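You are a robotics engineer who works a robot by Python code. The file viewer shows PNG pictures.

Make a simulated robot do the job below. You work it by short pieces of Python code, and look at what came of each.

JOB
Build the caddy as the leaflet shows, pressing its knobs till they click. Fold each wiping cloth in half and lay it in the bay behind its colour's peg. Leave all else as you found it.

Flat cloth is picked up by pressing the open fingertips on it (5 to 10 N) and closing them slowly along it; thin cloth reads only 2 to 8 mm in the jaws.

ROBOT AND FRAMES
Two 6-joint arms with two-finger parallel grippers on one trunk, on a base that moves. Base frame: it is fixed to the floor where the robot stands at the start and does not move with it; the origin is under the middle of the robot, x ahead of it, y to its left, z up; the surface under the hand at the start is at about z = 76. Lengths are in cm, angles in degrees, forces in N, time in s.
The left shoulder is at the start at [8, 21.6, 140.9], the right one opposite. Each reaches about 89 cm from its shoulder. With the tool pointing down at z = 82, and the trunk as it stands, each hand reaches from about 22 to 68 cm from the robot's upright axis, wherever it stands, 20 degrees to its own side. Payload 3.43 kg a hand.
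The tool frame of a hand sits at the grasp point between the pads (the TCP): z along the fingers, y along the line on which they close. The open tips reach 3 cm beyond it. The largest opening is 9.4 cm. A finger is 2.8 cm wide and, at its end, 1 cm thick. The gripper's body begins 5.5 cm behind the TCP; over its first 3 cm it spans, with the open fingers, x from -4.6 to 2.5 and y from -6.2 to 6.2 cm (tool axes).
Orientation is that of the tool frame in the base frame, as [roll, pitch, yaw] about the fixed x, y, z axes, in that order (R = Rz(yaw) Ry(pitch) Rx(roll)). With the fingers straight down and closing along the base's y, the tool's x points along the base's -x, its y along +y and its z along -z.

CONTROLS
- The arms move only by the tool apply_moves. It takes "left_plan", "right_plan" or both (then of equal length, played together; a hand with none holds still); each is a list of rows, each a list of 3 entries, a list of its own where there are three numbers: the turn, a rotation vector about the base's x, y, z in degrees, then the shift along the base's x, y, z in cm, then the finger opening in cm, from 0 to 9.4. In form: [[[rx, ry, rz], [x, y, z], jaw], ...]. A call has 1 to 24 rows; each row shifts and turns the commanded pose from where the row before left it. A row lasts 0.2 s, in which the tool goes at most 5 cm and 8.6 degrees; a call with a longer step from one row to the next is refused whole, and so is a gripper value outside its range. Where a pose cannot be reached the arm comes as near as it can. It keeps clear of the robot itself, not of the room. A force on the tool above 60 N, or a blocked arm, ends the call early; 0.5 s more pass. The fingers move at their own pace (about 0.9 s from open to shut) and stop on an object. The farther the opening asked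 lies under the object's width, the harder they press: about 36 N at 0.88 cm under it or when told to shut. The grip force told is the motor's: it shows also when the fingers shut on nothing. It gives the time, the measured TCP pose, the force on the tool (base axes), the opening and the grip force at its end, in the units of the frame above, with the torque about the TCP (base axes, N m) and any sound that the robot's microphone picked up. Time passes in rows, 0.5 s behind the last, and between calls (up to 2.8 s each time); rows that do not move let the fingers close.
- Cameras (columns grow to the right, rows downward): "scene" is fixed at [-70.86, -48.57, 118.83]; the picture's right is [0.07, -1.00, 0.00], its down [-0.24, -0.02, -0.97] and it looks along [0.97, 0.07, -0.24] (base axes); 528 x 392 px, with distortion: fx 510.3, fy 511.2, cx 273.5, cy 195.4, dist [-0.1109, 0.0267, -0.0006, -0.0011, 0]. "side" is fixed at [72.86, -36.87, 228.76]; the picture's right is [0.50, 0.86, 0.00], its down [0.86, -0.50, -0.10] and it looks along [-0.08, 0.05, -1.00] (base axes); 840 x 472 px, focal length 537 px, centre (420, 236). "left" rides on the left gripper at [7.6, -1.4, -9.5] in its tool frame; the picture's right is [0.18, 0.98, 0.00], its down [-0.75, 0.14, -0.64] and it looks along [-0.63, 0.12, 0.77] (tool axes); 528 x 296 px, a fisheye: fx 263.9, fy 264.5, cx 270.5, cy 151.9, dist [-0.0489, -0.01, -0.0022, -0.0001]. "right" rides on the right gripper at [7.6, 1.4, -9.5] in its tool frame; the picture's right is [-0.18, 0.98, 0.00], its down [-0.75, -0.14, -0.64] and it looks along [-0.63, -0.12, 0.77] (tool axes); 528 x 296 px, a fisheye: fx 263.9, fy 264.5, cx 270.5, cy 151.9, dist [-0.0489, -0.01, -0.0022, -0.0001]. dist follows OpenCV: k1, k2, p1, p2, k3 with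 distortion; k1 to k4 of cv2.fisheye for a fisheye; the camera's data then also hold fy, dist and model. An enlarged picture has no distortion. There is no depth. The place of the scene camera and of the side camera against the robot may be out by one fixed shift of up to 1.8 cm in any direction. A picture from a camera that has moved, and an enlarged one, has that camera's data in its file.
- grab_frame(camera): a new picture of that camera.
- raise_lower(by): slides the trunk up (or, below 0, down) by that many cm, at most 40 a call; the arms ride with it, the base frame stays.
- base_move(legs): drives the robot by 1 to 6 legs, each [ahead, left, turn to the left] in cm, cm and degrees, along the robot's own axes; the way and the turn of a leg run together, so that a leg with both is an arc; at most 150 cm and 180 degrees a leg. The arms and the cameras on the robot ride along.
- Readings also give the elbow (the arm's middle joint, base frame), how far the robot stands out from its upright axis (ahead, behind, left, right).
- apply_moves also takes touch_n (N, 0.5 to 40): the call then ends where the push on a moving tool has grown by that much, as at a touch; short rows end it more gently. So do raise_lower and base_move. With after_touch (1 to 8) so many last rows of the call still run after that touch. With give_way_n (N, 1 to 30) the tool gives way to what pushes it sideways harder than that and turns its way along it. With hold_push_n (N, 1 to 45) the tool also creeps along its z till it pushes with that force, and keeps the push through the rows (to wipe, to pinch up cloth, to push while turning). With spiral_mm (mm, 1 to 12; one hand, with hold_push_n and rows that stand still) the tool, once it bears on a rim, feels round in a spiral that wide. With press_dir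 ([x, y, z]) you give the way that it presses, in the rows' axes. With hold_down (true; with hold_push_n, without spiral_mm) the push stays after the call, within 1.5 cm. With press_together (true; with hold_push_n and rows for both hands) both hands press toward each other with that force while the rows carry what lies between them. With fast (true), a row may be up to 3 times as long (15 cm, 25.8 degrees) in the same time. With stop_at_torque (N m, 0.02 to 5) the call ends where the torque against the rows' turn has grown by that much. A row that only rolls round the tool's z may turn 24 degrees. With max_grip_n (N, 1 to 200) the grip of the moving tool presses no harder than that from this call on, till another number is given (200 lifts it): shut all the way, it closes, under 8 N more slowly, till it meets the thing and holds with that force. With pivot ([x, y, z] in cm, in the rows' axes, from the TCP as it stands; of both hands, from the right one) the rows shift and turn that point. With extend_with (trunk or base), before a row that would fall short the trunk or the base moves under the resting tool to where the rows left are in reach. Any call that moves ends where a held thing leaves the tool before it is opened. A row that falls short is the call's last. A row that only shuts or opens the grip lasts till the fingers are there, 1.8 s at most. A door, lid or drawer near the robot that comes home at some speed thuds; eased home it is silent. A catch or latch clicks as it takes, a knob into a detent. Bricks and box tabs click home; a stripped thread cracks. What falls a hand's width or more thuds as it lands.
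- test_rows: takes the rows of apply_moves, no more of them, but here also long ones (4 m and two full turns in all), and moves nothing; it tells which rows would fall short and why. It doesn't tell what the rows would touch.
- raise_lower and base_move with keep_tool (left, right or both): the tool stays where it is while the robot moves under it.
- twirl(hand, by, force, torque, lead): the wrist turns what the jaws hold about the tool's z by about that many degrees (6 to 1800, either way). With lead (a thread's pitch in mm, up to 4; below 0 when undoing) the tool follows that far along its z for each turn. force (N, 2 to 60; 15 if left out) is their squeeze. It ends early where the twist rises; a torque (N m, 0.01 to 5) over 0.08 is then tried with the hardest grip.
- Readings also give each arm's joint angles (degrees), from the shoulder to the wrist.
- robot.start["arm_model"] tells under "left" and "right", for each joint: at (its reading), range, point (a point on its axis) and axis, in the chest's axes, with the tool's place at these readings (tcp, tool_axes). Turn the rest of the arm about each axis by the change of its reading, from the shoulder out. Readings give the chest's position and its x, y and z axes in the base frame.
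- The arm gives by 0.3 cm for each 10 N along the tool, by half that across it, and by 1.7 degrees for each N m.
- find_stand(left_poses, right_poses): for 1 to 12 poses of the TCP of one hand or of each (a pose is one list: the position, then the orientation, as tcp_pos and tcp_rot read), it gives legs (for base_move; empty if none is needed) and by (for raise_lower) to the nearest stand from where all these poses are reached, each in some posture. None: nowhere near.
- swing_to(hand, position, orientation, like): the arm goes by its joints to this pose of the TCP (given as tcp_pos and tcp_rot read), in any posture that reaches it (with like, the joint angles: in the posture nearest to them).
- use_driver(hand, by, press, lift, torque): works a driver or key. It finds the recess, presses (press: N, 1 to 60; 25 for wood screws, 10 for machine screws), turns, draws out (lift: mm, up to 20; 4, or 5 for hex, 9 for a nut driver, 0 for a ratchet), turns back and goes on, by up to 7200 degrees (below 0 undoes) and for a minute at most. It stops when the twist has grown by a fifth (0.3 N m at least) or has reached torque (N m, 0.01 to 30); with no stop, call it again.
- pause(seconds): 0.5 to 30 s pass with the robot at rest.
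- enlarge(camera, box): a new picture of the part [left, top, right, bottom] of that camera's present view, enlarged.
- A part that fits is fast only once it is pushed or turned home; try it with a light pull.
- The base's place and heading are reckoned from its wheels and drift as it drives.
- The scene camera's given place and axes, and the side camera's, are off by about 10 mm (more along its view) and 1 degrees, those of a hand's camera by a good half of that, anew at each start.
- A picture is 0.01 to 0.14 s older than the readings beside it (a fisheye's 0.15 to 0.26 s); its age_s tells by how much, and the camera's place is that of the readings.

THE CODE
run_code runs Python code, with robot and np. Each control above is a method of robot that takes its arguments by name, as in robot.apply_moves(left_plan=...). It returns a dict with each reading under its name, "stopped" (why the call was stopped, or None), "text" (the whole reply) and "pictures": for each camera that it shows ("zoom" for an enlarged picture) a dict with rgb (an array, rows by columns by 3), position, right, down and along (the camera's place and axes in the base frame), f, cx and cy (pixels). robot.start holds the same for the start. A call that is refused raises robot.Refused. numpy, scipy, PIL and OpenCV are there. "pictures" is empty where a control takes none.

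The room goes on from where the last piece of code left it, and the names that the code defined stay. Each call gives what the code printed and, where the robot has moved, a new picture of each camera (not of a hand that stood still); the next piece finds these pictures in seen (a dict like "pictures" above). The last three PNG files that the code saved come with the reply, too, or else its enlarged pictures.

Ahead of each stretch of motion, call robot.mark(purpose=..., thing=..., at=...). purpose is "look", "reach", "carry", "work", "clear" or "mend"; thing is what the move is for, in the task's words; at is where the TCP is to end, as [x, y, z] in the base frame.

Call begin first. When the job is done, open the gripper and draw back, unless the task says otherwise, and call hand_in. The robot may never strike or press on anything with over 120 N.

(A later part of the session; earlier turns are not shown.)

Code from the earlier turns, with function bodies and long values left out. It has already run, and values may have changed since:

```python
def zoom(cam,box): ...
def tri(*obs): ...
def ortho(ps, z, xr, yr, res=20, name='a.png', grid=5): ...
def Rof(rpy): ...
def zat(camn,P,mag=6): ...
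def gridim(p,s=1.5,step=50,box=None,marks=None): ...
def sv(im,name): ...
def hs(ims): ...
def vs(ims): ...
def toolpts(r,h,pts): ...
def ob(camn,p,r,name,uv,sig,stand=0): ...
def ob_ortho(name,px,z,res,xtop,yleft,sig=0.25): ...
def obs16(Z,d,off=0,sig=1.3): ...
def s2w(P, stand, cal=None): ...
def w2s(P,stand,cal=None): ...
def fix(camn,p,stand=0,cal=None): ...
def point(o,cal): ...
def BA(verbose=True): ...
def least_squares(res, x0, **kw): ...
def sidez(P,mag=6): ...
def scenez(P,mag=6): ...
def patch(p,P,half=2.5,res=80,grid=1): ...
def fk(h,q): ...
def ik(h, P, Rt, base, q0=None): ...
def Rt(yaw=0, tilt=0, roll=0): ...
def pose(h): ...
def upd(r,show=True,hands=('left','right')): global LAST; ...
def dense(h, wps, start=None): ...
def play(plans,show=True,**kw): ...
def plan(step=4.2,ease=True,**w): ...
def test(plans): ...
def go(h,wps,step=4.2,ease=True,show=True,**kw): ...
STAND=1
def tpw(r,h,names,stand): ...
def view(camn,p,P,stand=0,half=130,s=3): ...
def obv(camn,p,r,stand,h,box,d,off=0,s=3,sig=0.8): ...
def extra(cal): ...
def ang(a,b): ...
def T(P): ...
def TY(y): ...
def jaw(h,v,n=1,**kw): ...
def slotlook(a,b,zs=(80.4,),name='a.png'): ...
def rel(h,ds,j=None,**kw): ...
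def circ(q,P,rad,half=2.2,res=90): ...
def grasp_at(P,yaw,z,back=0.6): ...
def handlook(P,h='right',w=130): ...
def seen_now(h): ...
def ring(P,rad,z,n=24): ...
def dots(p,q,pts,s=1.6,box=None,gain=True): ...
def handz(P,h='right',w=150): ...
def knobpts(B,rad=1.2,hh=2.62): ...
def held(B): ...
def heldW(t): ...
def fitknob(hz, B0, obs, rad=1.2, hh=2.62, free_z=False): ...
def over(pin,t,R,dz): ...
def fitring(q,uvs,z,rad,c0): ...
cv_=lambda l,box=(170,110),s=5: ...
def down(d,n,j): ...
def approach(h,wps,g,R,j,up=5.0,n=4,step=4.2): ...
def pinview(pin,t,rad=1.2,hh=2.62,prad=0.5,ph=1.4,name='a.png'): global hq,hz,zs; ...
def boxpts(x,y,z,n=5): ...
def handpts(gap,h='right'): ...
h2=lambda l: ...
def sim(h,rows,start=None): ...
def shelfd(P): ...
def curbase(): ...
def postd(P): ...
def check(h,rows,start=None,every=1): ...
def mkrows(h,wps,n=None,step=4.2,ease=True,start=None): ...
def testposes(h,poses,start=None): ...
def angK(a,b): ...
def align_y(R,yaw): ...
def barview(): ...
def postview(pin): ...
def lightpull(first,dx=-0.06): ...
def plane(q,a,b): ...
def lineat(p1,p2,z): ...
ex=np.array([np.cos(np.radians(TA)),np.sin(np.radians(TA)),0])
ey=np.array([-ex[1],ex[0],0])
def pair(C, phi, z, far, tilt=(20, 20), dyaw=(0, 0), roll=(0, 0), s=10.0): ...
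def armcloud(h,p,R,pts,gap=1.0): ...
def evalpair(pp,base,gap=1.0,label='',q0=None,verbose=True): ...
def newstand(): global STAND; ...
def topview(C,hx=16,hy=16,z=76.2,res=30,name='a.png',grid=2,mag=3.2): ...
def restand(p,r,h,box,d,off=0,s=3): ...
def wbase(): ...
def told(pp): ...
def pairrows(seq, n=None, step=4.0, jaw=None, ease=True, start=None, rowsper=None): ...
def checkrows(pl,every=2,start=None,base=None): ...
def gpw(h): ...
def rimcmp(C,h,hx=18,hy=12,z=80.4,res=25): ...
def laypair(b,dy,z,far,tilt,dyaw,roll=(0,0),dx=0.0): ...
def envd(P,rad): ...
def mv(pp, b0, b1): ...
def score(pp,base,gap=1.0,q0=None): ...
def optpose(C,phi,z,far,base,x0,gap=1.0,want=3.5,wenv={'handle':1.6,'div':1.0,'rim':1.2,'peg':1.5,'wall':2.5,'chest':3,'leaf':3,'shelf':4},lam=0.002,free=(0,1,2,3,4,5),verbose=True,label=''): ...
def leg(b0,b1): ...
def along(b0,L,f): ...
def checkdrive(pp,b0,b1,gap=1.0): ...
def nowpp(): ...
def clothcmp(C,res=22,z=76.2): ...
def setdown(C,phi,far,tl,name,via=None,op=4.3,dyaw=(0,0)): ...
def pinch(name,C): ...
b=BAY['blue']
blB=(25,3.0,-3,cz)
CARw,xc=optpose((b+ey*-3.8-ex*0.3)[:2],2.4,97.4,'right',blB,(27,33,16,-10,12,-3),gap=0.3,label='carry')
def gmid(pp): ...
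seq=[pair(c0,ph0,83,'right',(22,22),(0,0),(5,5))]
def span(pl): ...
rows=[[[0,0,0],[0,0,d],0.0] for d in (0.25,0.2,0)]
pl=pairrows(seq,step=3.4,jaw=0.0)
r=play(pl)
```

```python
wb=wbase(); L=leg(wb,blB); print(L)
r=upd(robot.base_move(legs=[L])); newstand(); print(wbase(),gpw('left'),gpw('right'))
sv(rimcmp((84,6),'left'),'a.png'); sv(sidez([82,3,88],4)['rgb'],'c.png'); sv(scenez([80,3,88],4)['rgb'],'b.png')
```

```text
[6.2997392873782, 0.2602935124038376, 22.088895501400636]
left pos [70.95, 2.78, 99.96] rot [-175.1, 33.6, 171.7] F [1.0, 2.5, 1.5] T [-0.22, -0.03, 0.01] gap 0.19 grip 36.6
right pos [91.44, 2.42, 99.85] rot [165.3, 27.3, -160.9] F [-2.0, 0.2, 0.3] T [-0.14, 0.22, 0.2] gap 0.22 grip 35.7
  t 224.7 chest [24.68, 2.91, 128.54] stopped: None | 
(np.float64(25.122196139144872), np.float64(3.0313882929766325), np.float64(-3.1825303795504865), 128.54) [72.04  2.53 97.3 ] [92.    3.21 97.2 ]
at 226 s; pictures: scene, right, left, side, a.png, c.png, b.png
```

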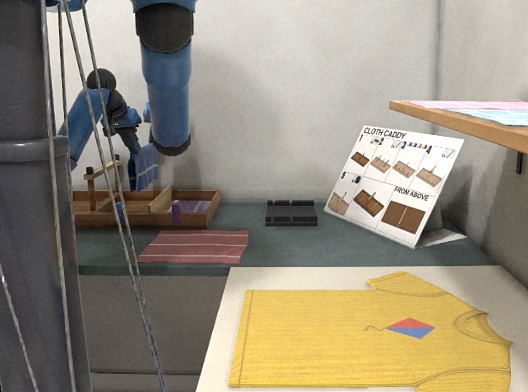

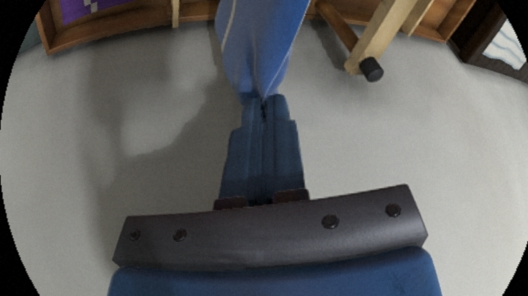

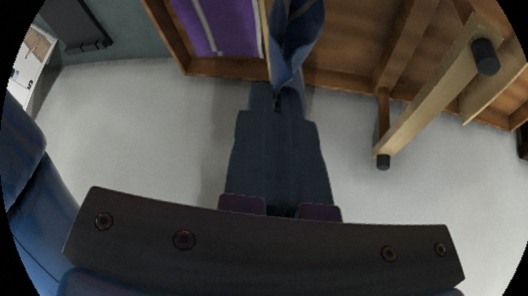

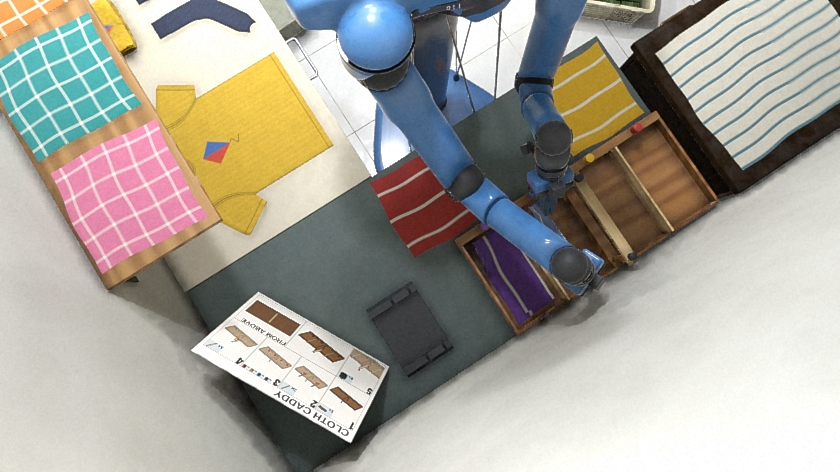

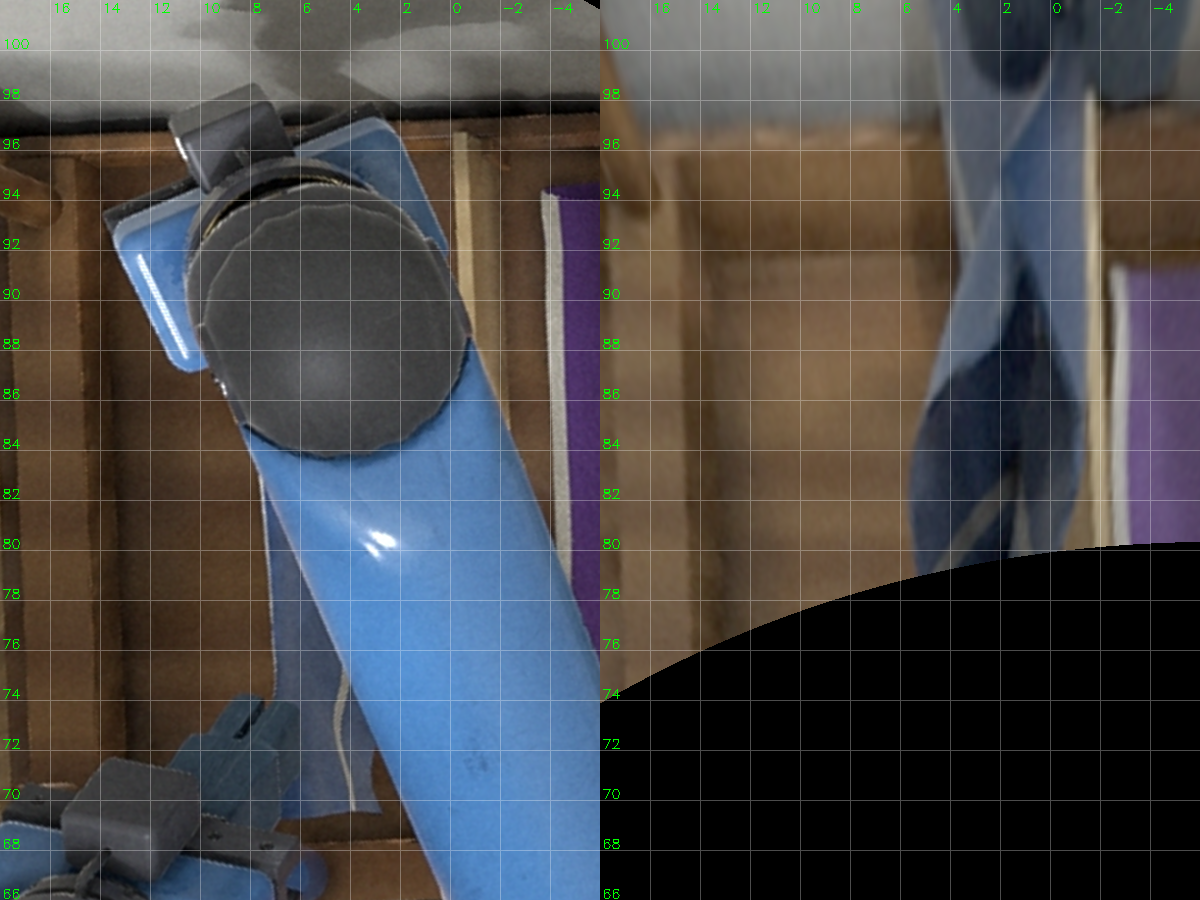

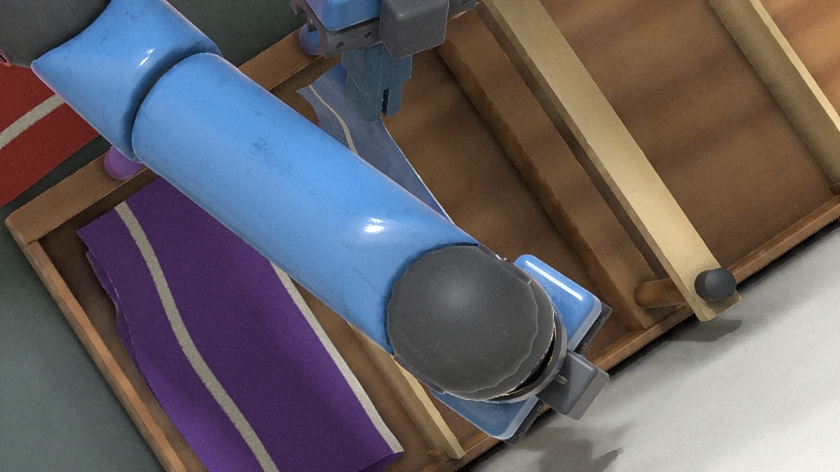

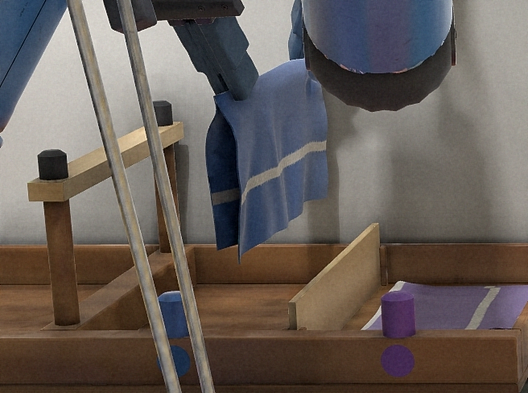

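```python
def lp(b,dy,z,far,x,dx=0.0): return pair((b+ey*dy+ex*dx)[:2],2.4,z,far,x[0:2],x[2:4],x[4:6])
DRB=[(-5.1,93.5,(27,31,16,-12,10,-7)),(-6.9,89.4,(27,28,15,-12,8,-9)),(-6.1,88.2,(27,27.5,15,-12,8,-8)),(-3.8,87.5,(27,27,15,-11,9,-3)),(-1.3,86.3,(27,26,15,-10,12,3)),(1.5,83.7,(27,25,16,-9,16,9)),(4.1,80.0,(27,23,17,-7,20,14))]
seq=[lp(b,dy,z,'right',x,-0.15) for dy,z,x in DRB]
pl=pairrows(seq,n=22,jaw=0.0); checkrows(pl,2); print(span(pl)); t=robot.test_rows(left_plan=pl['left'],right_plan=pl['right'])['text']; print(t)
evalpair(seq[-1],wbase(),1.6,'end open')
```

```text
0 L e0.0 [ -31.   10.  133.   -9. -110.   18.] R e0.0 [-18.  40.  83.  16. -96.  -2.] arms 3.4 {'wall': 3.7}
2 L e0.0 [ -31.    8.  130.   -7. -106.   19.] R e0.0 [-18.  38.  82.  13. -93.  -3.] arms 2.9 {'wall': 3.6}
4 L e0.0 [ -31.    7.  126.   -5. -103.   20.] R e0.0 [-18.  36.  81.  11. -91.  -3.] arms 2.5 {'wall': 3.6}
6 L e0.0 [ -31.    7.  123.   -3. -100.   21.] R e0.0 [-17.  34.  80.  10. -88.  -3.] arms 2.4 {'wall': 3.6}
8 L e0.0 [-30.   5. 121.  -4. -99.  21.] R e0.0 [-18.  34.  78.   9. -85.  -3.] arms 2.6 {'wall': 3.6, 'div': 4.9}
10 L e0.0 [ -30.    5.  122.   -8. -100.   21.] R e0.0 [-20.  34.  76.   9. -83.  -2.] arms 2.5 {'wall': 3.6}
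12 L e0.0 [ -31.    4.  121.  -12. -101.   21.] R e0.0 [-21.  35.  73.  11. -81.  -1.] arms 2.8 {'wall': 3.6, 'peg': 4.7}
14 L e0.0 [ -31.    3.  120.  -16. -101.   21.] R e0.0 [-22.  36.  70.  13. -79.  -2.] arms 3.4 {'handle': 3.9, 'wall': 3.5, 'peg': 3.8}
16 L e0.0 [ -30.    2.  118.  -19. -100.   22.] R e0.0 [-22.  36.  65.  16. -75.  -3.] arms 3.5 {'handle': 2.5, 'wall': 3.5, 'rim': 4.4, 'peg': 3.1}
18 L e0.0 [-30.   1. 115. -21. -99.  23.] R e0.0 [-23.  37.  59.  19. -71.  -6.] arms 3.0 {'handle': 1.5, 'wall': 3.5, 'rim': 2.7, 'peg': 2.4}
20 L e0.0 [-29.   0. 113. -23. -98.  24.] R e0.0 [-23.  39.  53.  21. -67.  -8.] arms 2.7 {'handle': 1.1, 'wall': 3.3, 'div': 4.4, 'rim': 1.7, 'peg': 1.8}
21 L e0.0 [-29.   0. 112. -23. -98.  25.] R e0.0 [-23.  39.  52.  22. -66.  -9.] arms 2.6 {'handle': 1.1, 'wall': 3.3, 'div': 4.3, 'rim': 1.6, 'peg': 1.7}
[19.98, 19.99, 20.0, 20.0, 19.98, 19.97, 19.98, 20.0, 19.99, 19.99, 20.0, 20.0, 20.0, 20.0, 20.0, 20.01, 20.01, 20.0, 20.0, 20.0, 20.0, 20.0]
every row is in reach
end open L e0.0 [-29.   0. 112. -23. -98.  25.] R e0.0 [-23.  39.  52.  22. -66.  -9.] arms 2.6 {'handle': 1.1, 'wall': 3.2, 'div': 4.3, 'rim': 1.3, 'peg': 1.5}
at 226 s; pictures: scene, side
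```

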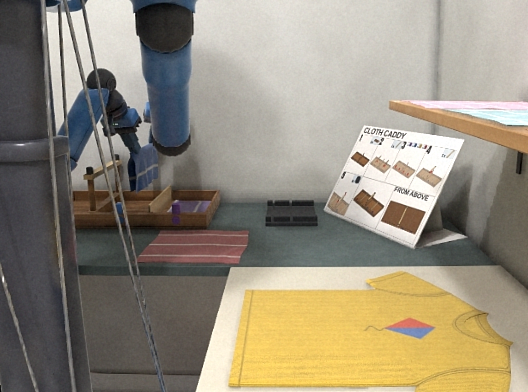

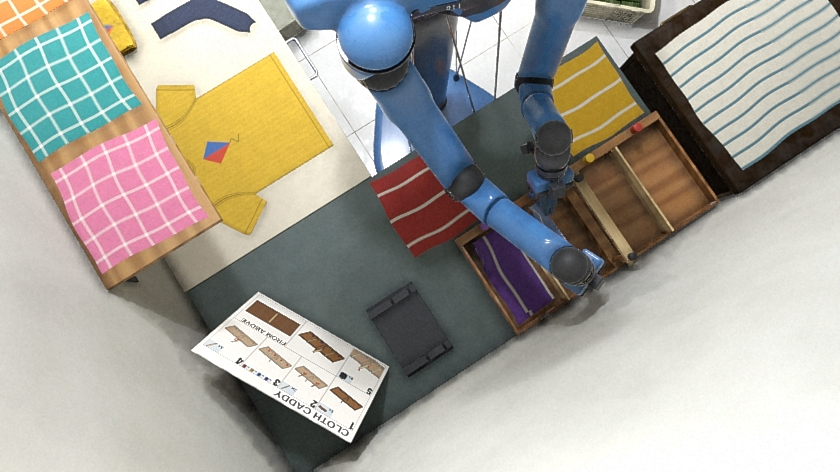

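```python
DRB[-1]=(3.95,80.0,(27,23,17,-7,20,15))
seq=[lp(b,dy,z,'right',x,-0.15) for dy,z,x in DRB]
pl=pairrows(seq,n=22,jaw=0.0)
robot.mark(purpose='carry',thing='blue wiping cloth',at=[float(v) for v in told(seq[-1])['right'][0]])
r=play(pl); print(gpw('left'),gpw('right'))
sv(sidez([82,7,80],4)['rgb'],'c.png'); sv(scenez([78,7,84],5)['rgb'],'b.png')
```

```text
left pos [71.23, 9.41, 82.69] rot [165.1, 23.0, 175.5] F [0.0, 0.7, -0.1] T [-0.17, -0.34, 0.14] gap 0.19 grip 35.7
right pos [91.36, 9.98, 82.63] rot [159.9, 26.8, -160.7] F [-1.8, 1.3, 0.5] T [-0.27, 0.15, -0.07] gap 0.22 grip 35.8
  t 231.3 chest [24.61, 2.85, 128.55] stopped: None | left joints allow a turn about the tool's z of: [190.0, -140.0] / right joints allow a turn about the tool's z of: [180.0, -160.0]
[71.89 10.13 80.03] [91.8  10.97 80.04]
at 231 s; pictures: scene, right, left, side, c.png, b.png
```

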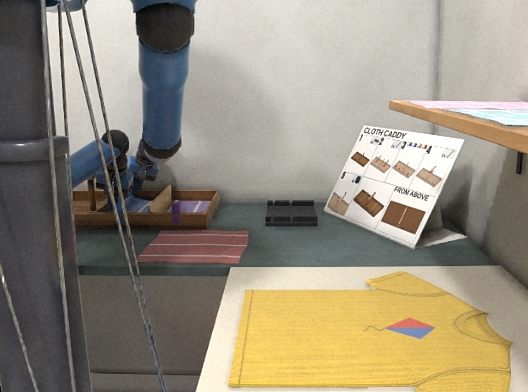

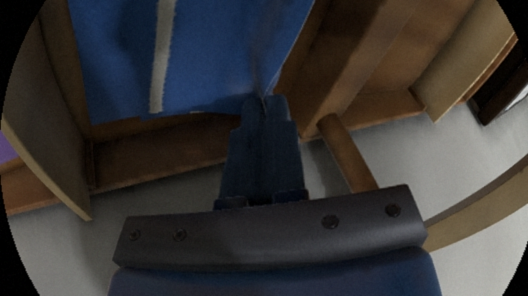

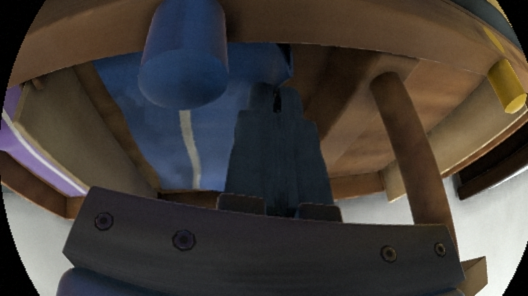

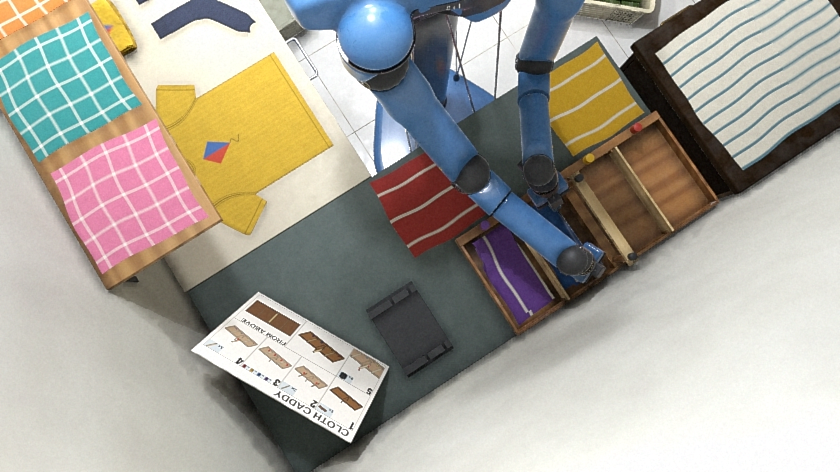

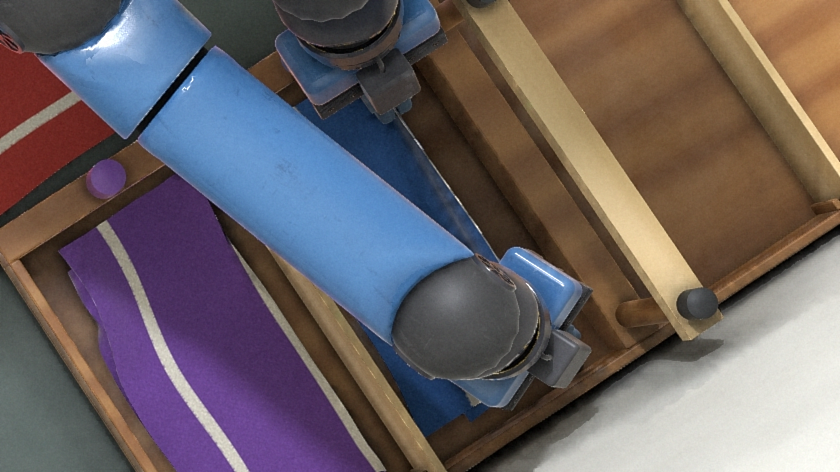

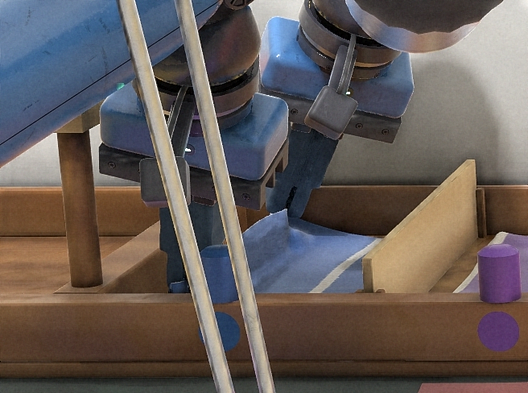

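```python
def br(im,g=0.6): return np.clip(255*(im/255.)**g,0,255).astype(np.uint8)
sv(br(zoom('right',[60,0,310,150])['rgb']),'a.png')
p=dict(seen_now('right')); p['rgb']=br(p['rgb'])
A=ortho(fix('right',p,STAND),77.2,(84,99),(-3,16),res=40,name=None,grid=2)
q=dict(sidez([92,3,77],6)); q['rgb']=br(q['rgb'])
B_=ortho(fix('side',q),77.2,(84,99),(-3,16),res=40,name=None,grid=2)
sv(hs([A,B_]),'b.png'); sv(br(zoom('left',[60,20,320,210])['rgb']),'c.png')
```

```text
at 231 s; pictures: a.png, b.png, c.png
```

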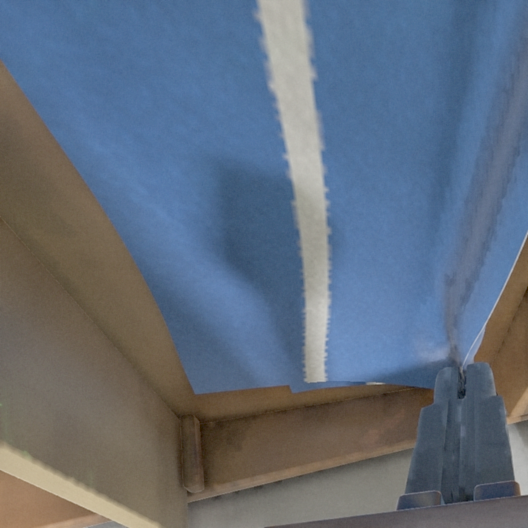

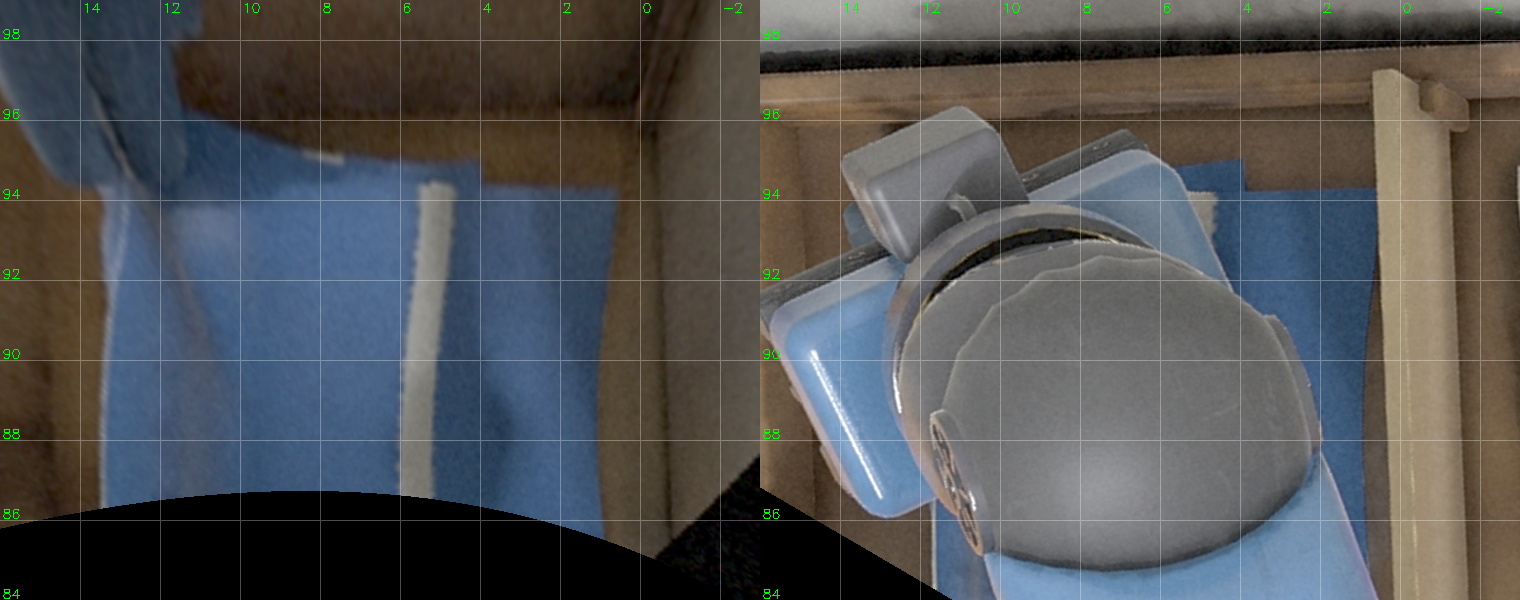

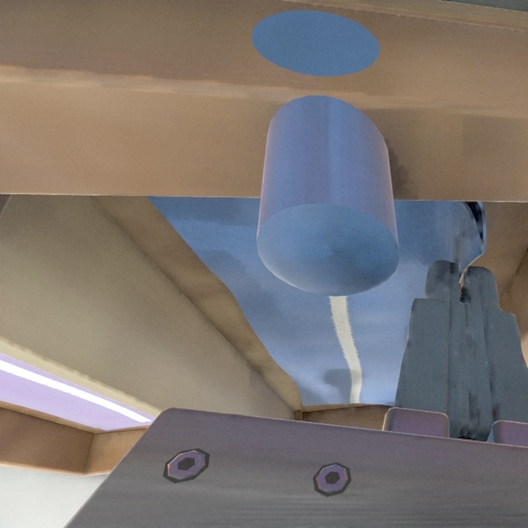

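```python
wb=wbase()
for x in [(24,28,5,-20,0,-14),(24,30,4,-22,0,-12),(24,30,6,-18,2,-14),(22,30,3,-20,2,-14)]:
    evalpair(lp(b,-7.5,88,'right',x,-0.15),wb,0.3,str(x))
```

```text
(24, 28, 5, -20, 0, -14) L e0.0 [-26.   5. 120.   8. -95.  11.] R e0.0 [-22.  35.  76.  -5. -88.  10.] arms 1.2 {'wall': 3.7, 'div': 4.9}
(24, 30, 4, -22, 0, -12) L e0.0 [-27.   4. 121.   7. -94.  10.] R e0.0 [-22.  35.  76.  -5. -88.  11.] arms 1.0 {'wall': 3.7, 'div': 4.9}
(24, 30, 6, -18, 2, -14) L e0.0 [-27.   4. 121.   7. -93.  13.] R e0.0 [-21.  35.  77.  -2. -88.   8.] arms 1.8 {'wall': 3.7, 'div': 4.9}
(22, 30, 3, -20, 2, -14) L e0.0 [-26.   4. 121.   8. -93.  11.] R e0.0 [-21.  37.  75.  -3. -89.  12.] arms 1.7 {'wall': 3.7, 'div': 4.9}
at 231 s; pictures: none, as the robot has not moved
```

```python
XT=(24,29,7,-18,3,-13)
UP=[(1.8,84.3,(27,25,16,-9,16,9)),(-1.8,88.3,(26,27,13,-12,10,-1)),(-5.2,90.0,(25,28,9,-16,5,-9)),(-7.6,89.9,XT)]
seq=[lp(b,dy,z,'right',x,-0.15) for dy,z,x in UP]
pl=pairrows(seq,n=12,jaw=0.0); checkrows(pl,2); t=robot.test_rows(left_plan=pl['left'],right_plan=pl['right'])['text']; print(t)
if t.startswith('every'):
    robot.mark(purpose='mend',thing='blue wiping cloth',at=[float(v) for v in told(seq[-1])['right'][0]])
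    r=play(pl); print(gpw('left'),gpw('right'))
    sv(br(scenez([82,2,83],6)['rgb'],0.8),'a.png'); sv(hs([br(zoom('right',[150,0,350,130])['rgb']),br(zoom('left',[170,0,370,130])['rgb'])]),'b.png'); sv(sidez([82,2,82],4)['rgb'],'c.png')
```

```text
0 L e0.0 [-30.   1. 113. -23. -99.  24.] R e0.0 [-23.  38.  56.  20. -68.  -7.] arms 2.4 {'handle': 1.4, 'wall': 3.4, 'div': 4.6, 'rim': 2.0, 'peg': 1.8}
2 L e0.0 [ -30.    2.  119.  -19. -101.   21.] R e0.0 [-23.  37.  65.  16. -75.  -3.] arms 3.6 {'handle': 2.2, 'wall': 3.5, 'rim': 4.9, 'peg': 3.3}
4 L e0.0 [ -29.    3.  123.  -13. -102.   19.] R e0.0 [-22.  37.  71.  11. -81.   1.] arms 3.3 {'handle': 3.6, 'wall': 3.5, 'peg': 4.5}
6 L e0.0 [ -28.    4.  124.   -7. -102.   17.] R e0.0 [-22.  36.  75.   7. -85.   3.] arms 2.5 {'handle': 4.9, 'wall': 3.6}
8 L e0.0 [ -27.    6.  125.   -1. -102.   15.] R e0.0 [-22.  36.  78.   3. -88.   6.] arms 1.8 {'wall': 3.6}
10 L e0.0 [-27.   6. 123.   5. -99.  14.] R e0.0 [-20.  36.  79.   0. -90.   7.] arms 1.5 {'wall': 3.6}
11 L e0.0 [-27.   6. 123.   5. -98.  14.] R e0.0 [-20.  36.  79.  -0. -91.   7.] arms 1.4 {'wall': 3.6}
every row is in reach
left pos [71.7, -0.79, 92.55] rot [-167.3, 29.3, 164.4] F [2.7, 2.9, 1.5] T [-0.25, 0.14, 0.17] gap 0.19 grip 36.1
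right pos [91.67, -0.75, 92.72] rot [176.8, 24.0, -170.2] F [-2.6, -0.3, -0.5] T [0.05, 0.14, 0.03] gap 0.22 grip 36.0
  t 234.1 chest [24.58, 2.84, 128.55] stopped: None | left joints allow a turn about the tool's z of: [180.0, -50.0] / right joints allow a turn about the tool's z of: [160.0, -170.0]
[72.42 -1.39 89.9 ] [92.31 -0.52 89.98]
at 235 s; pictures: scene, right, left, side, a.png, b.png, c.png
```

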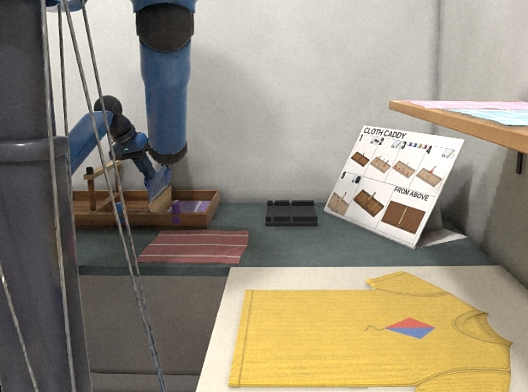

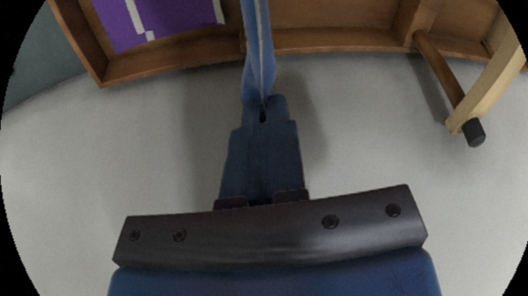

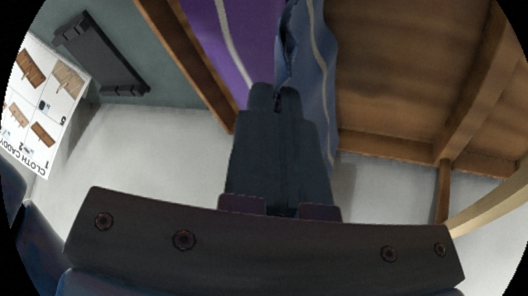

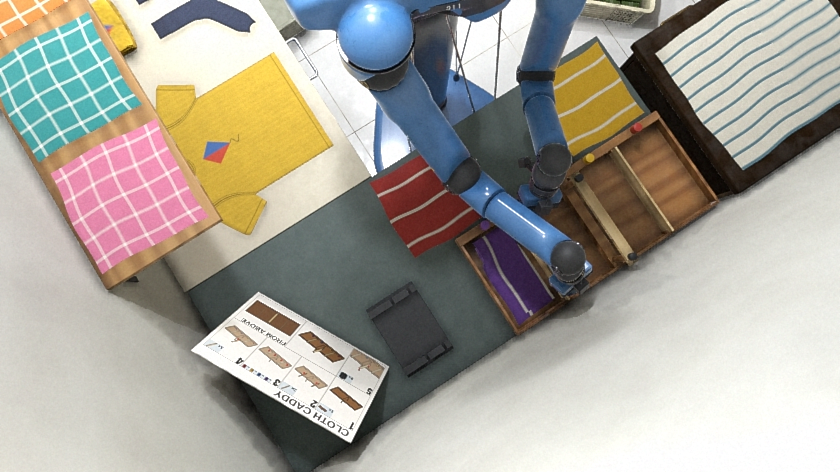

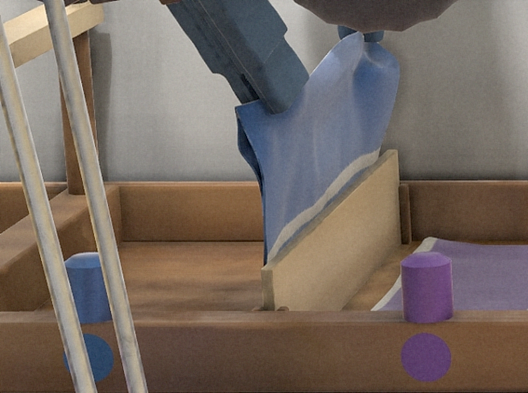

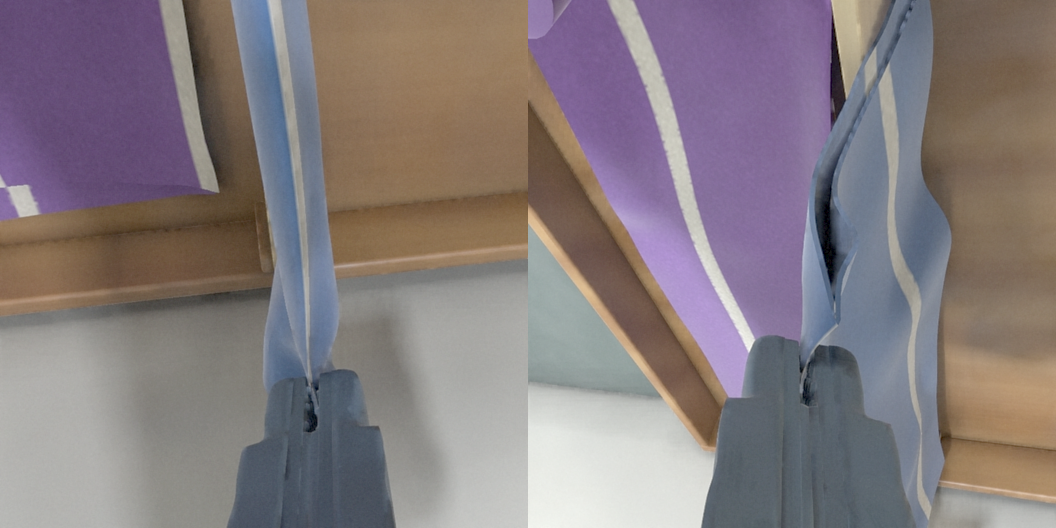

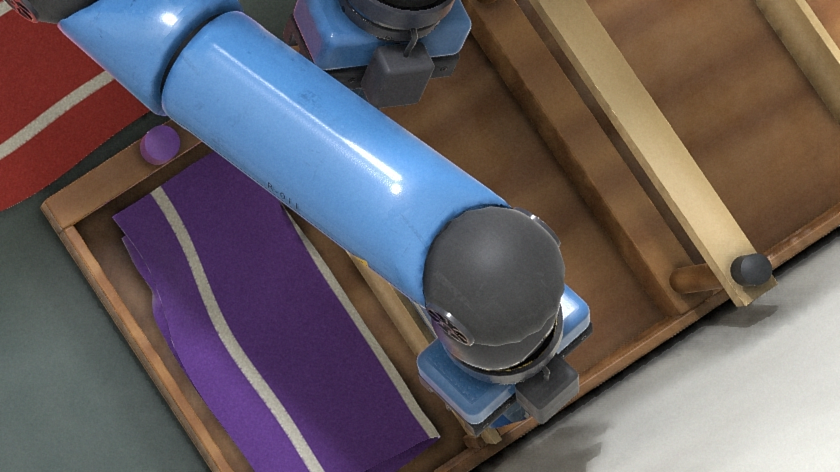

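```python
DRB=[(-7.5,88.4,XT),(-6.5,87.6,(24,29,7,-17,3,-12)),(-4.0,86.8,(25,28,10,-14,6,-6)),(-1.3,85.3,(26,26,13,-11,11,2)),(1.5,82.9,(27,25,16,-9,16,9.5)),(3.95,80.0,(27,23,17,-7,20,15))]
seq=[lp(b,dy,z,'right',x,-0.1) for dy,z,x in DRB]
pl=pairrows(seq,n=16,jaw=0.0); checkrows(pl,2); t=robot.test_rows(left_plan=pl['left'],right_plan=pl['right'])['text']; print(t)
if t.startswith('every'):
    robot.mark(purpose='mend',thing='blue wiping cloth',at=[float(v) for v in told(seq[-1])['right'][0]])
    r=play(pl); print(gpw('left'),gpw('right'))
    p=dict(seen_now('right')); p['rgb']=br(p['rgb'])
    A=ortho(fix('right',p,STAND),77.2,(84,99),(-3,16),res=40,name=None,grid=2)
    q=dict(sidez([92,3,77],6)); q['rgb']=br(q['rgb'])
    B_=ortho(fix('side',q),77.2,(84,99),(-3,16),res=40,name=None,grid=2)
    sv(hs([A,B_]),'b.png'); sv(br(zoom('left',[60,20,320,210])['rgb']),'c.png')
```

```text
0 L e0.0 [-28.   6. 122.   5. -96.  14.] R e0.0 [-20.  36.  78.   0. -89.   7.] arms 1.6 {'wall': 3.6}
2 L e0.0 [-27.   3. 121.   3. -94.  14.] R e0.0 [-21.  35.  75.   0. -86.   7.] arms 2.1 {'wall': 3.6, 'div': 4.3}
4 L e0.0 [-28.   3. 122.  -2. -96.  17.] R e0.0 [-22.  35.  74.   3. -84.   6.] arms 2.4 {'wall': 3.6, 'div': 4.5}
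6 L e0.0 [-29.   3. 121.  -7. -98.  18.] R e0.0 [-22.  36.  72.   6. -82.   4.] arms 2.7 {'handle': 4.8, 'wall': 3.5, 'peg': 4.5}
8 L e0.0 [-30.   3. 120. -12. -99.  20.] R e0.0 [-22.  36.  70.   9. -79.   2.] arms 3.2 {'handle': 4.0, 'wall': 3.5, 'peg': 3.8}
10 L e0.0 [-30.   2. 118. -17. -99.  22.] R e0.0 [-22.  36.  66.  13. -76.  -2.] arms 3.5 {'handle': 3.1, 'wall': 3.5, 'rim': 4.4, 'peg': 3.1}
12 L e0.0 [-30.   1. 115. -21. -99.  23.] R e0.0 [-23.  37.  60.  18. -71.  -5.] arms 2.9 {'handle': 2.1, 'wall': 3.5, 'rim': 2.9, 'peg': 2.5}
14 L e0.0 [-30.   1. 112. -24. -98.  25.] R e0.0 [-23.  39.  53.  21. -67.  -8.] arms 2.3 {'handle': 1.5, 'wall': 3.3, 'div': 4.2, 'rim': 1.6, 'peg': 1.8}
15 L e0.0 [-30.   1. 111. -24. -98.  25.] R e0.0 [-23.  39.  52.  22. -65.  -9.] arms 2.2 {'handle': 1.4, 'wall': 3.2, 'div': 4.2, 'rim': 1.6, 'peg': 1.7}
every row is in reach
left pos [71.33, 9.51, 82.69] rot [165.6, 22.9, 175.4] F [0.8, -1.4, 1.8] T [0.06, -0.25, 0.24] gap 0.19 grip 35.4
right pos [91.54, 10.04, 82.56] rot [160.2, 26.8, -160.8] F [-4.6, -0.1, 1.3] T [-0.11, -0.19, -0.01] gap 0.22 grip 36.7
  t 238.3 chest [24.59, 2.85, 128.55] stopped: None | left joints allow a turn about the tool's z of: [190.0, -140.0] / right joints allow a turn about the tool's z of: [180.0, -160.0]
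[71.98 10.21 80.02] [91.98 11.02 79.97]
at 238 s; pictures: scene, right, left, side, b.png, c.png
```

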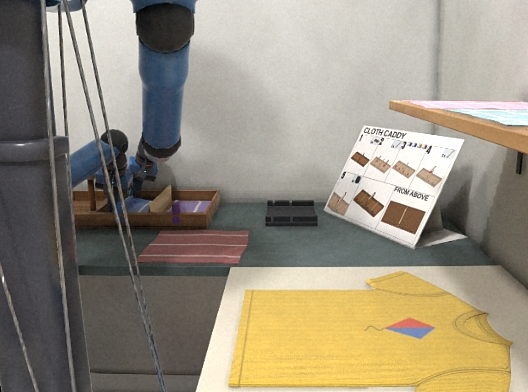

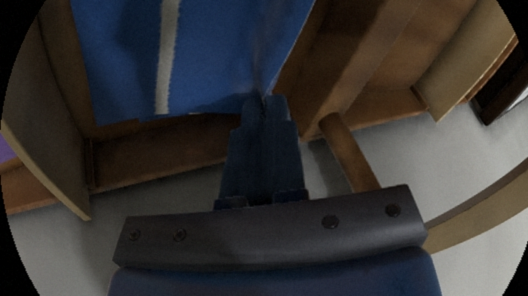

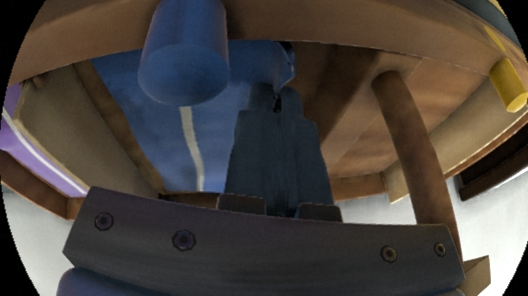

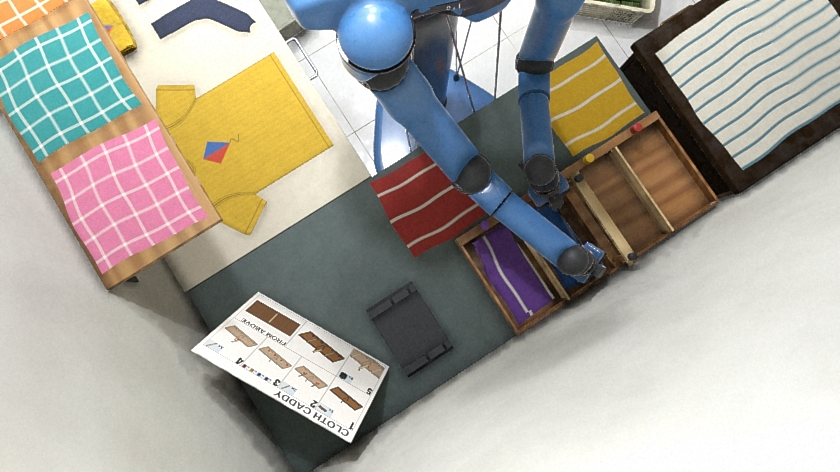

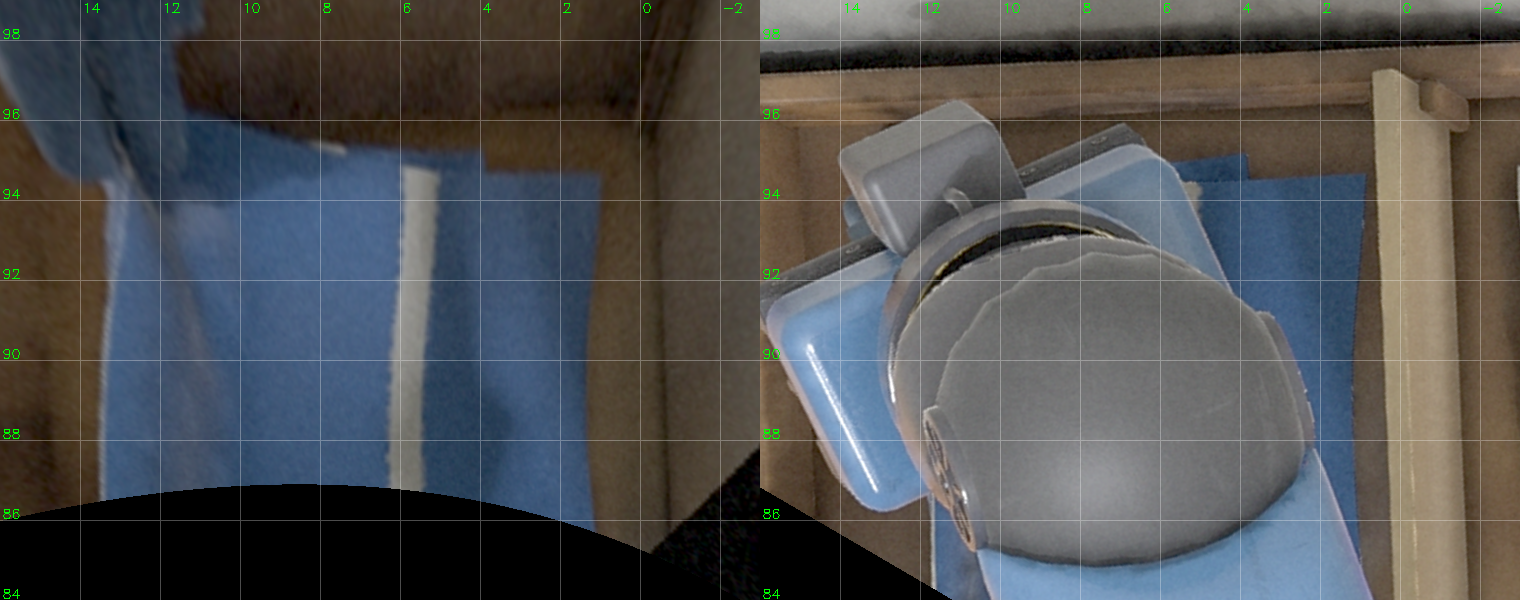

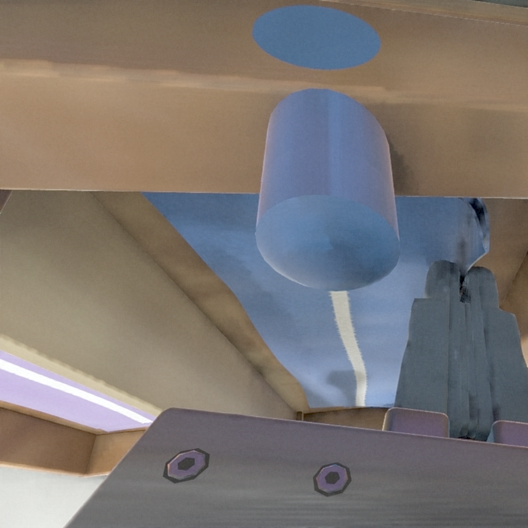

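```python
UPA=[(3.9,84.0,(27,24,16,-8,21,16)),(4.7,88.3,(27,26,15,-10,23,19)),(5.4,90.2,(27,27,15,-10,25,20))]
DRA=[(5.6,88.9,(27,27,15,-10,25,20)),(4.7,88.15,(27,27,15,-10,23,18)),(2.6,87.4,(27,27,15,-10,19,12)),(0,86.0,(27,25,15,-10,13,5)),(-2.4,83.3,(26,26,14,-11,7,-1)),(-4.55,79.4,(25,27,14,-12,1,-5))]
seqU=[lp(b,dy,z,'right',x,-0.1) for dy,z,x in UPA]; seqD=[lp(b,dy,z,'right',x,-0.1) for dy,z,x in DRA]
plU=pairrows(seqU,n=7,jaw=0.0); checkrows(plU,1); print(robot.test_rows(left_plan=plU['left'],right_plan=plU['right'])['text'])
st_=told(seqU[-1]); plD=pairrows(seqD,n=16,jaw=0.0,start=st_); checkrows(plD,1,start=st_)
for pp in (seqU[-1],seqD[0]):
    for h in pp:
        Hh=pp[h][0]+handpts(0.22,h)@pp[h][1].T; print('    ',h,{k:round(float(v),1) for k,v in envd(Hh,np.zeros(len(Hh))).items() if v<3})
evalpair(seqD[-1],wbase(),1.6,'open')
```

```text
0 L e0.0 [ -30.    1.  113.  -24. -100.   24.] R e0.0 [-23.  39.  54.  21. -67.  -8.] arms 2.3 {'handle': 1.1, 'wall': 3.2, 'div': 4.8, 'rim': 1.9, 'peg': 2.0}
1 L e0.0 [ -30.    2.  115.  -25. -102.   23.] R e0.0 [-23.  39.  58.  21. -71.  -6.] arms 2.3 {'handle': 1.1, 'wall': 3.2, 'rim': 3.3, 'peg': 2.8}
2 L e0.0 [ -31.    3.  117.  -27. -105.   21.] R e0.0 [-23.  39.  61.  22. -73.  -5.] arms 2.4 {'handle': 1.5, 'wall': 3.2, 'rim': 4.9, 'peg': 3.6}
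3 L e0.0 [ -31.    3.  120.  -29. -107.   19.] R e0.0 [-23.  39.  63.  22. -76.  -4.] arms 2.6 {'handle': 2.0, 'wall': 3.2, 'peg': 4.8}
4 L e0.0 [ -31.    4.  122.  -30. -109.   17.] R e0.0 [-23.  40.  65.  23. -78.  -3.] arms 2.9 {'handle': 1.6, 'wall': 3.2}
5 L e0.0 [ -31.    4.  124.  -32. -110.   16.] R e0.0 [-23.  41.  65.  24. -79.  -3.] arms 3.4 {'handle': 1.1, 'wall': 3.1}
6 L e0.0 [ -31.    5.  124.  -32. -111.   15.] R e0.0 [-23.  41.  66.  24. -80.  -2.] arms 3.7 {'handle': 0.9, 'wall': 3.0}
every row is in reach
0 L e0.0 [ -31.    4.  124.  -32. -110.   16.] R e0.0 [-23.  41.  64.  24. -79.  -3.] arms 3.6 {'handle': 0.7, 'wall': 3.0}
1 L e0.0 [ -31.    3.  123.  -30. -108.   17.] R e0.0 [-23.  40.  64.  23. -77.  -3.] arms 3.4 {'handle': 1.2, 'wall': 3.1}
2 L e0.0 [ -31.    3.  123.  -28. -107.   18.] R e0.0 [-23.  40.  65.  22. -78.  -3.] arms 3.5 {'handle': 2.2, 'wall': 3.2}
3 L e0.0 [ -31.    3.  123.  -26. -106.   19.] R e0.0 [-23.  39.  66.  20. -78.  -2.] arms 3.7 {'handle': 2.8, 'wall': 3.3}
4 L e0.0 [ -31.    3.  123.  -24. -105.   19.] R e0.0 [-22.  38.  67.  19. -78.  -2.] arms 4.0 {'handle': 2.7, 'wall': 3.4, 'peg': 4.8}
5 L e0.0 [ -31.    3.  122.  -21. -104.   19.] R e0.0 [-22.  38.  68.  17. -79.  -2.] arms 4.0 {'handle': 2.8, 'wall': 3.5, 'peg': 4.6}
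6 L e0.0 [ -30.    3.  122.  -19. -104.   20.] R e0.0 [-22.  37.  69.  15. -79.  -1.] arms 3.8 {'handle': 3.0, 'wall': 3.5, 'peg': 4.3}
7 L e0.0 [ -30.    3.  121.  -17. -103.   20.] R e0.0 [-22.  37.  69.  13. -79.  -1.] arms 3.5 {'handle': 3.3, 'wall': 3.5, 'peg': 4.1}
8 L e0.0 [ -30.    3.  120.  -14. -102.   20.] R e0.0 [-22.  36.  69.  11. -78.  -1.] arms 3.3 {'handle': 3.5, 'wall': 3.5, 'peg': 3.8}
9 L e0.0 [-30.   3. 119. -12. -99.  21.] R e0.0 [-22.  35.  69.   9. -78.   0.] arms 3.2 {'handle': 3.8, 'wall': 3.5, 'peg': 3.6}
10 L e0.0 [-29.   2. 118. -10. -96.  21.] R e0.0 [-22.  35.  69.   7. -77.   1.] arms 3.2 {'handle': 4.3, 'wall': 3.5, 'div': 4.7, 'rim': 4.3, 'peg': 3.3}
11 L e0.0 [-29.   1. 117.  -9. -93.  21.] R e0.0 [-23.  35.  68.   5. -76.   1.] arms 3.2 {'handle': 4.7, 'wall': 3.5, 'div': 3.6, 'rim': 3.4, 'peg': 2.9}
12 L e0.0 [-30.   1. 115.  -8. -90.  21.] R e0.0 [-23.  34.  66.   3. -75.   2.] arms 3.2 {'wall': 3.5, 'div': 2.6, 'rim': 2.5, 'peg': 2.6}
13 L e0.0 [-30.   0. 113.  -7. -87.  21.] R e0.0 [-23.  34.  65.   1. -73.   2.] arms 3.0 {'wall': 3.5, 'div': 2.0, 'rim': 1.8, 'peg': 2.2}
14 L e0.0 [-30.  -0. 112.  -6. -85.  21.] R e0.0 [-23.  34.  64.   0. -72.   3.] arms 2.9 {'wall': 3.5, 'div': 1.5, 'rim': 1.6, 'peg': 1.9}
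15 L e0.0 [-30.  -0. 111.  -6. -84.  21.] R e0.0 [-23.  34.  63.  -0. -72.   3.] arms 2.9 {'wall': 3.5, 'div': 1.3, 'rim': 1.6, 'peg': 1.7}
     right {'handle': 0.8}
     left {'handle': 1.2}
     right {'handle': 0.6}
     left {'handle': 1.2}
open L e0.0 [-30.  -0. 111.  -6. -84.  21.] R e0.0 [-23.  34.  63.  -0. -72.   3.] arms 2.9 {'wall': 3.3, 'div': 0.5, 'rim': 1.4, 'peg': 1.7}
at 238 s; pictures: scene, side
```

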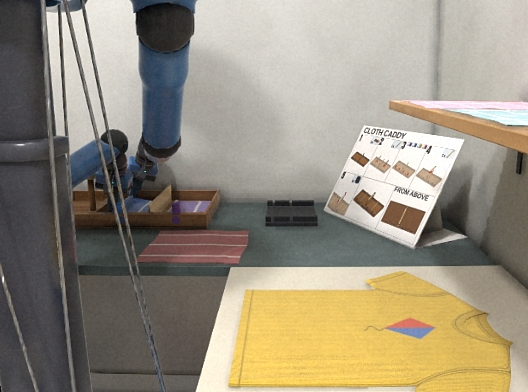

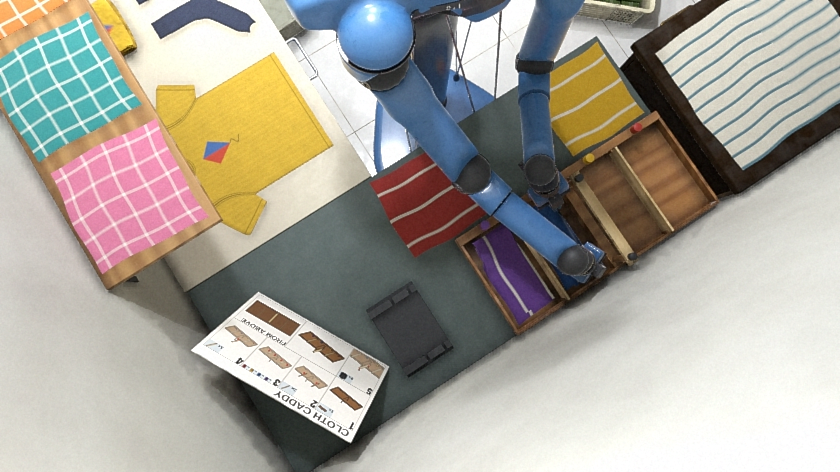

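```python
UPA=[(3.9,84.0,(27,24,16,-8,21,16)),(4.6,88.3,(27,26,15,-10,23,19)),(5.25,90.2,(27,27,15,-10,26,20))]
DRA=[(5.35,88.9,(27,27,15,-10,26,20)),(4.6,88.15,(27,27,15,-10,23,18)),(2.6,87.4,(27,27,15,-10,19,12)),(0,86.0,(27,25,15,-10,13,5)),(-2.4,83.3,(26,26,14,-11,7,-1)),(-4.45,79.5,(25,27,14,-12,1,-5))]
seqU=[lp(b,dy,z,'right',x,-0.1) for dy,z,x in UPA]; seqD=[lp(b,dy,z,'right',x,-0.1) for dy,z,x in DRA]
plU=pairrows(seqU,n=8,jaw=0.0)
robot.mark(purpose='mend',thing='blue wiping cloth',at=[float(v) for v in told(seqD[-1])['right'][0]])
r=play(plU); print(gpw('left'),gpw('right'))
sv(br(scenez([82,11,83],6)['rgb'],0.8),'a.png'); sv(hs([br(zoom('right',[120,0,380,170])['rgb']),br(zoom('left',[140,0,400,170])['rgb'])]),'b.png')
```

```text
left pos [71.0, 10.64, 92.77] rot [159.9, 26.7, 172.7] F [1.2, 2.1, -0.1] T [-0.18, -0.41, -0.29] gap 0.19 grip 36.4
right pos [91.53, 11.25, 92.64] rot [154.3, 27.1, -162.3] F [-3.1, -0.1, -1.5] T [-0.02, -0.11, -0.08] gap 0.22 grip 35.9
  t 240.4 chest [24.58, 2.85, 128.55] stopped: None | left joints allow a turn about the tool's z of: [180.0, -150.0] / right joints allow a turn about the tool's z of: [170.0, -170.0]
[71.86 11.56 90.18] [91.89 12.45 90.14]
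at 241 s; pictures: scene, right, left, side, a.png, b.png
```

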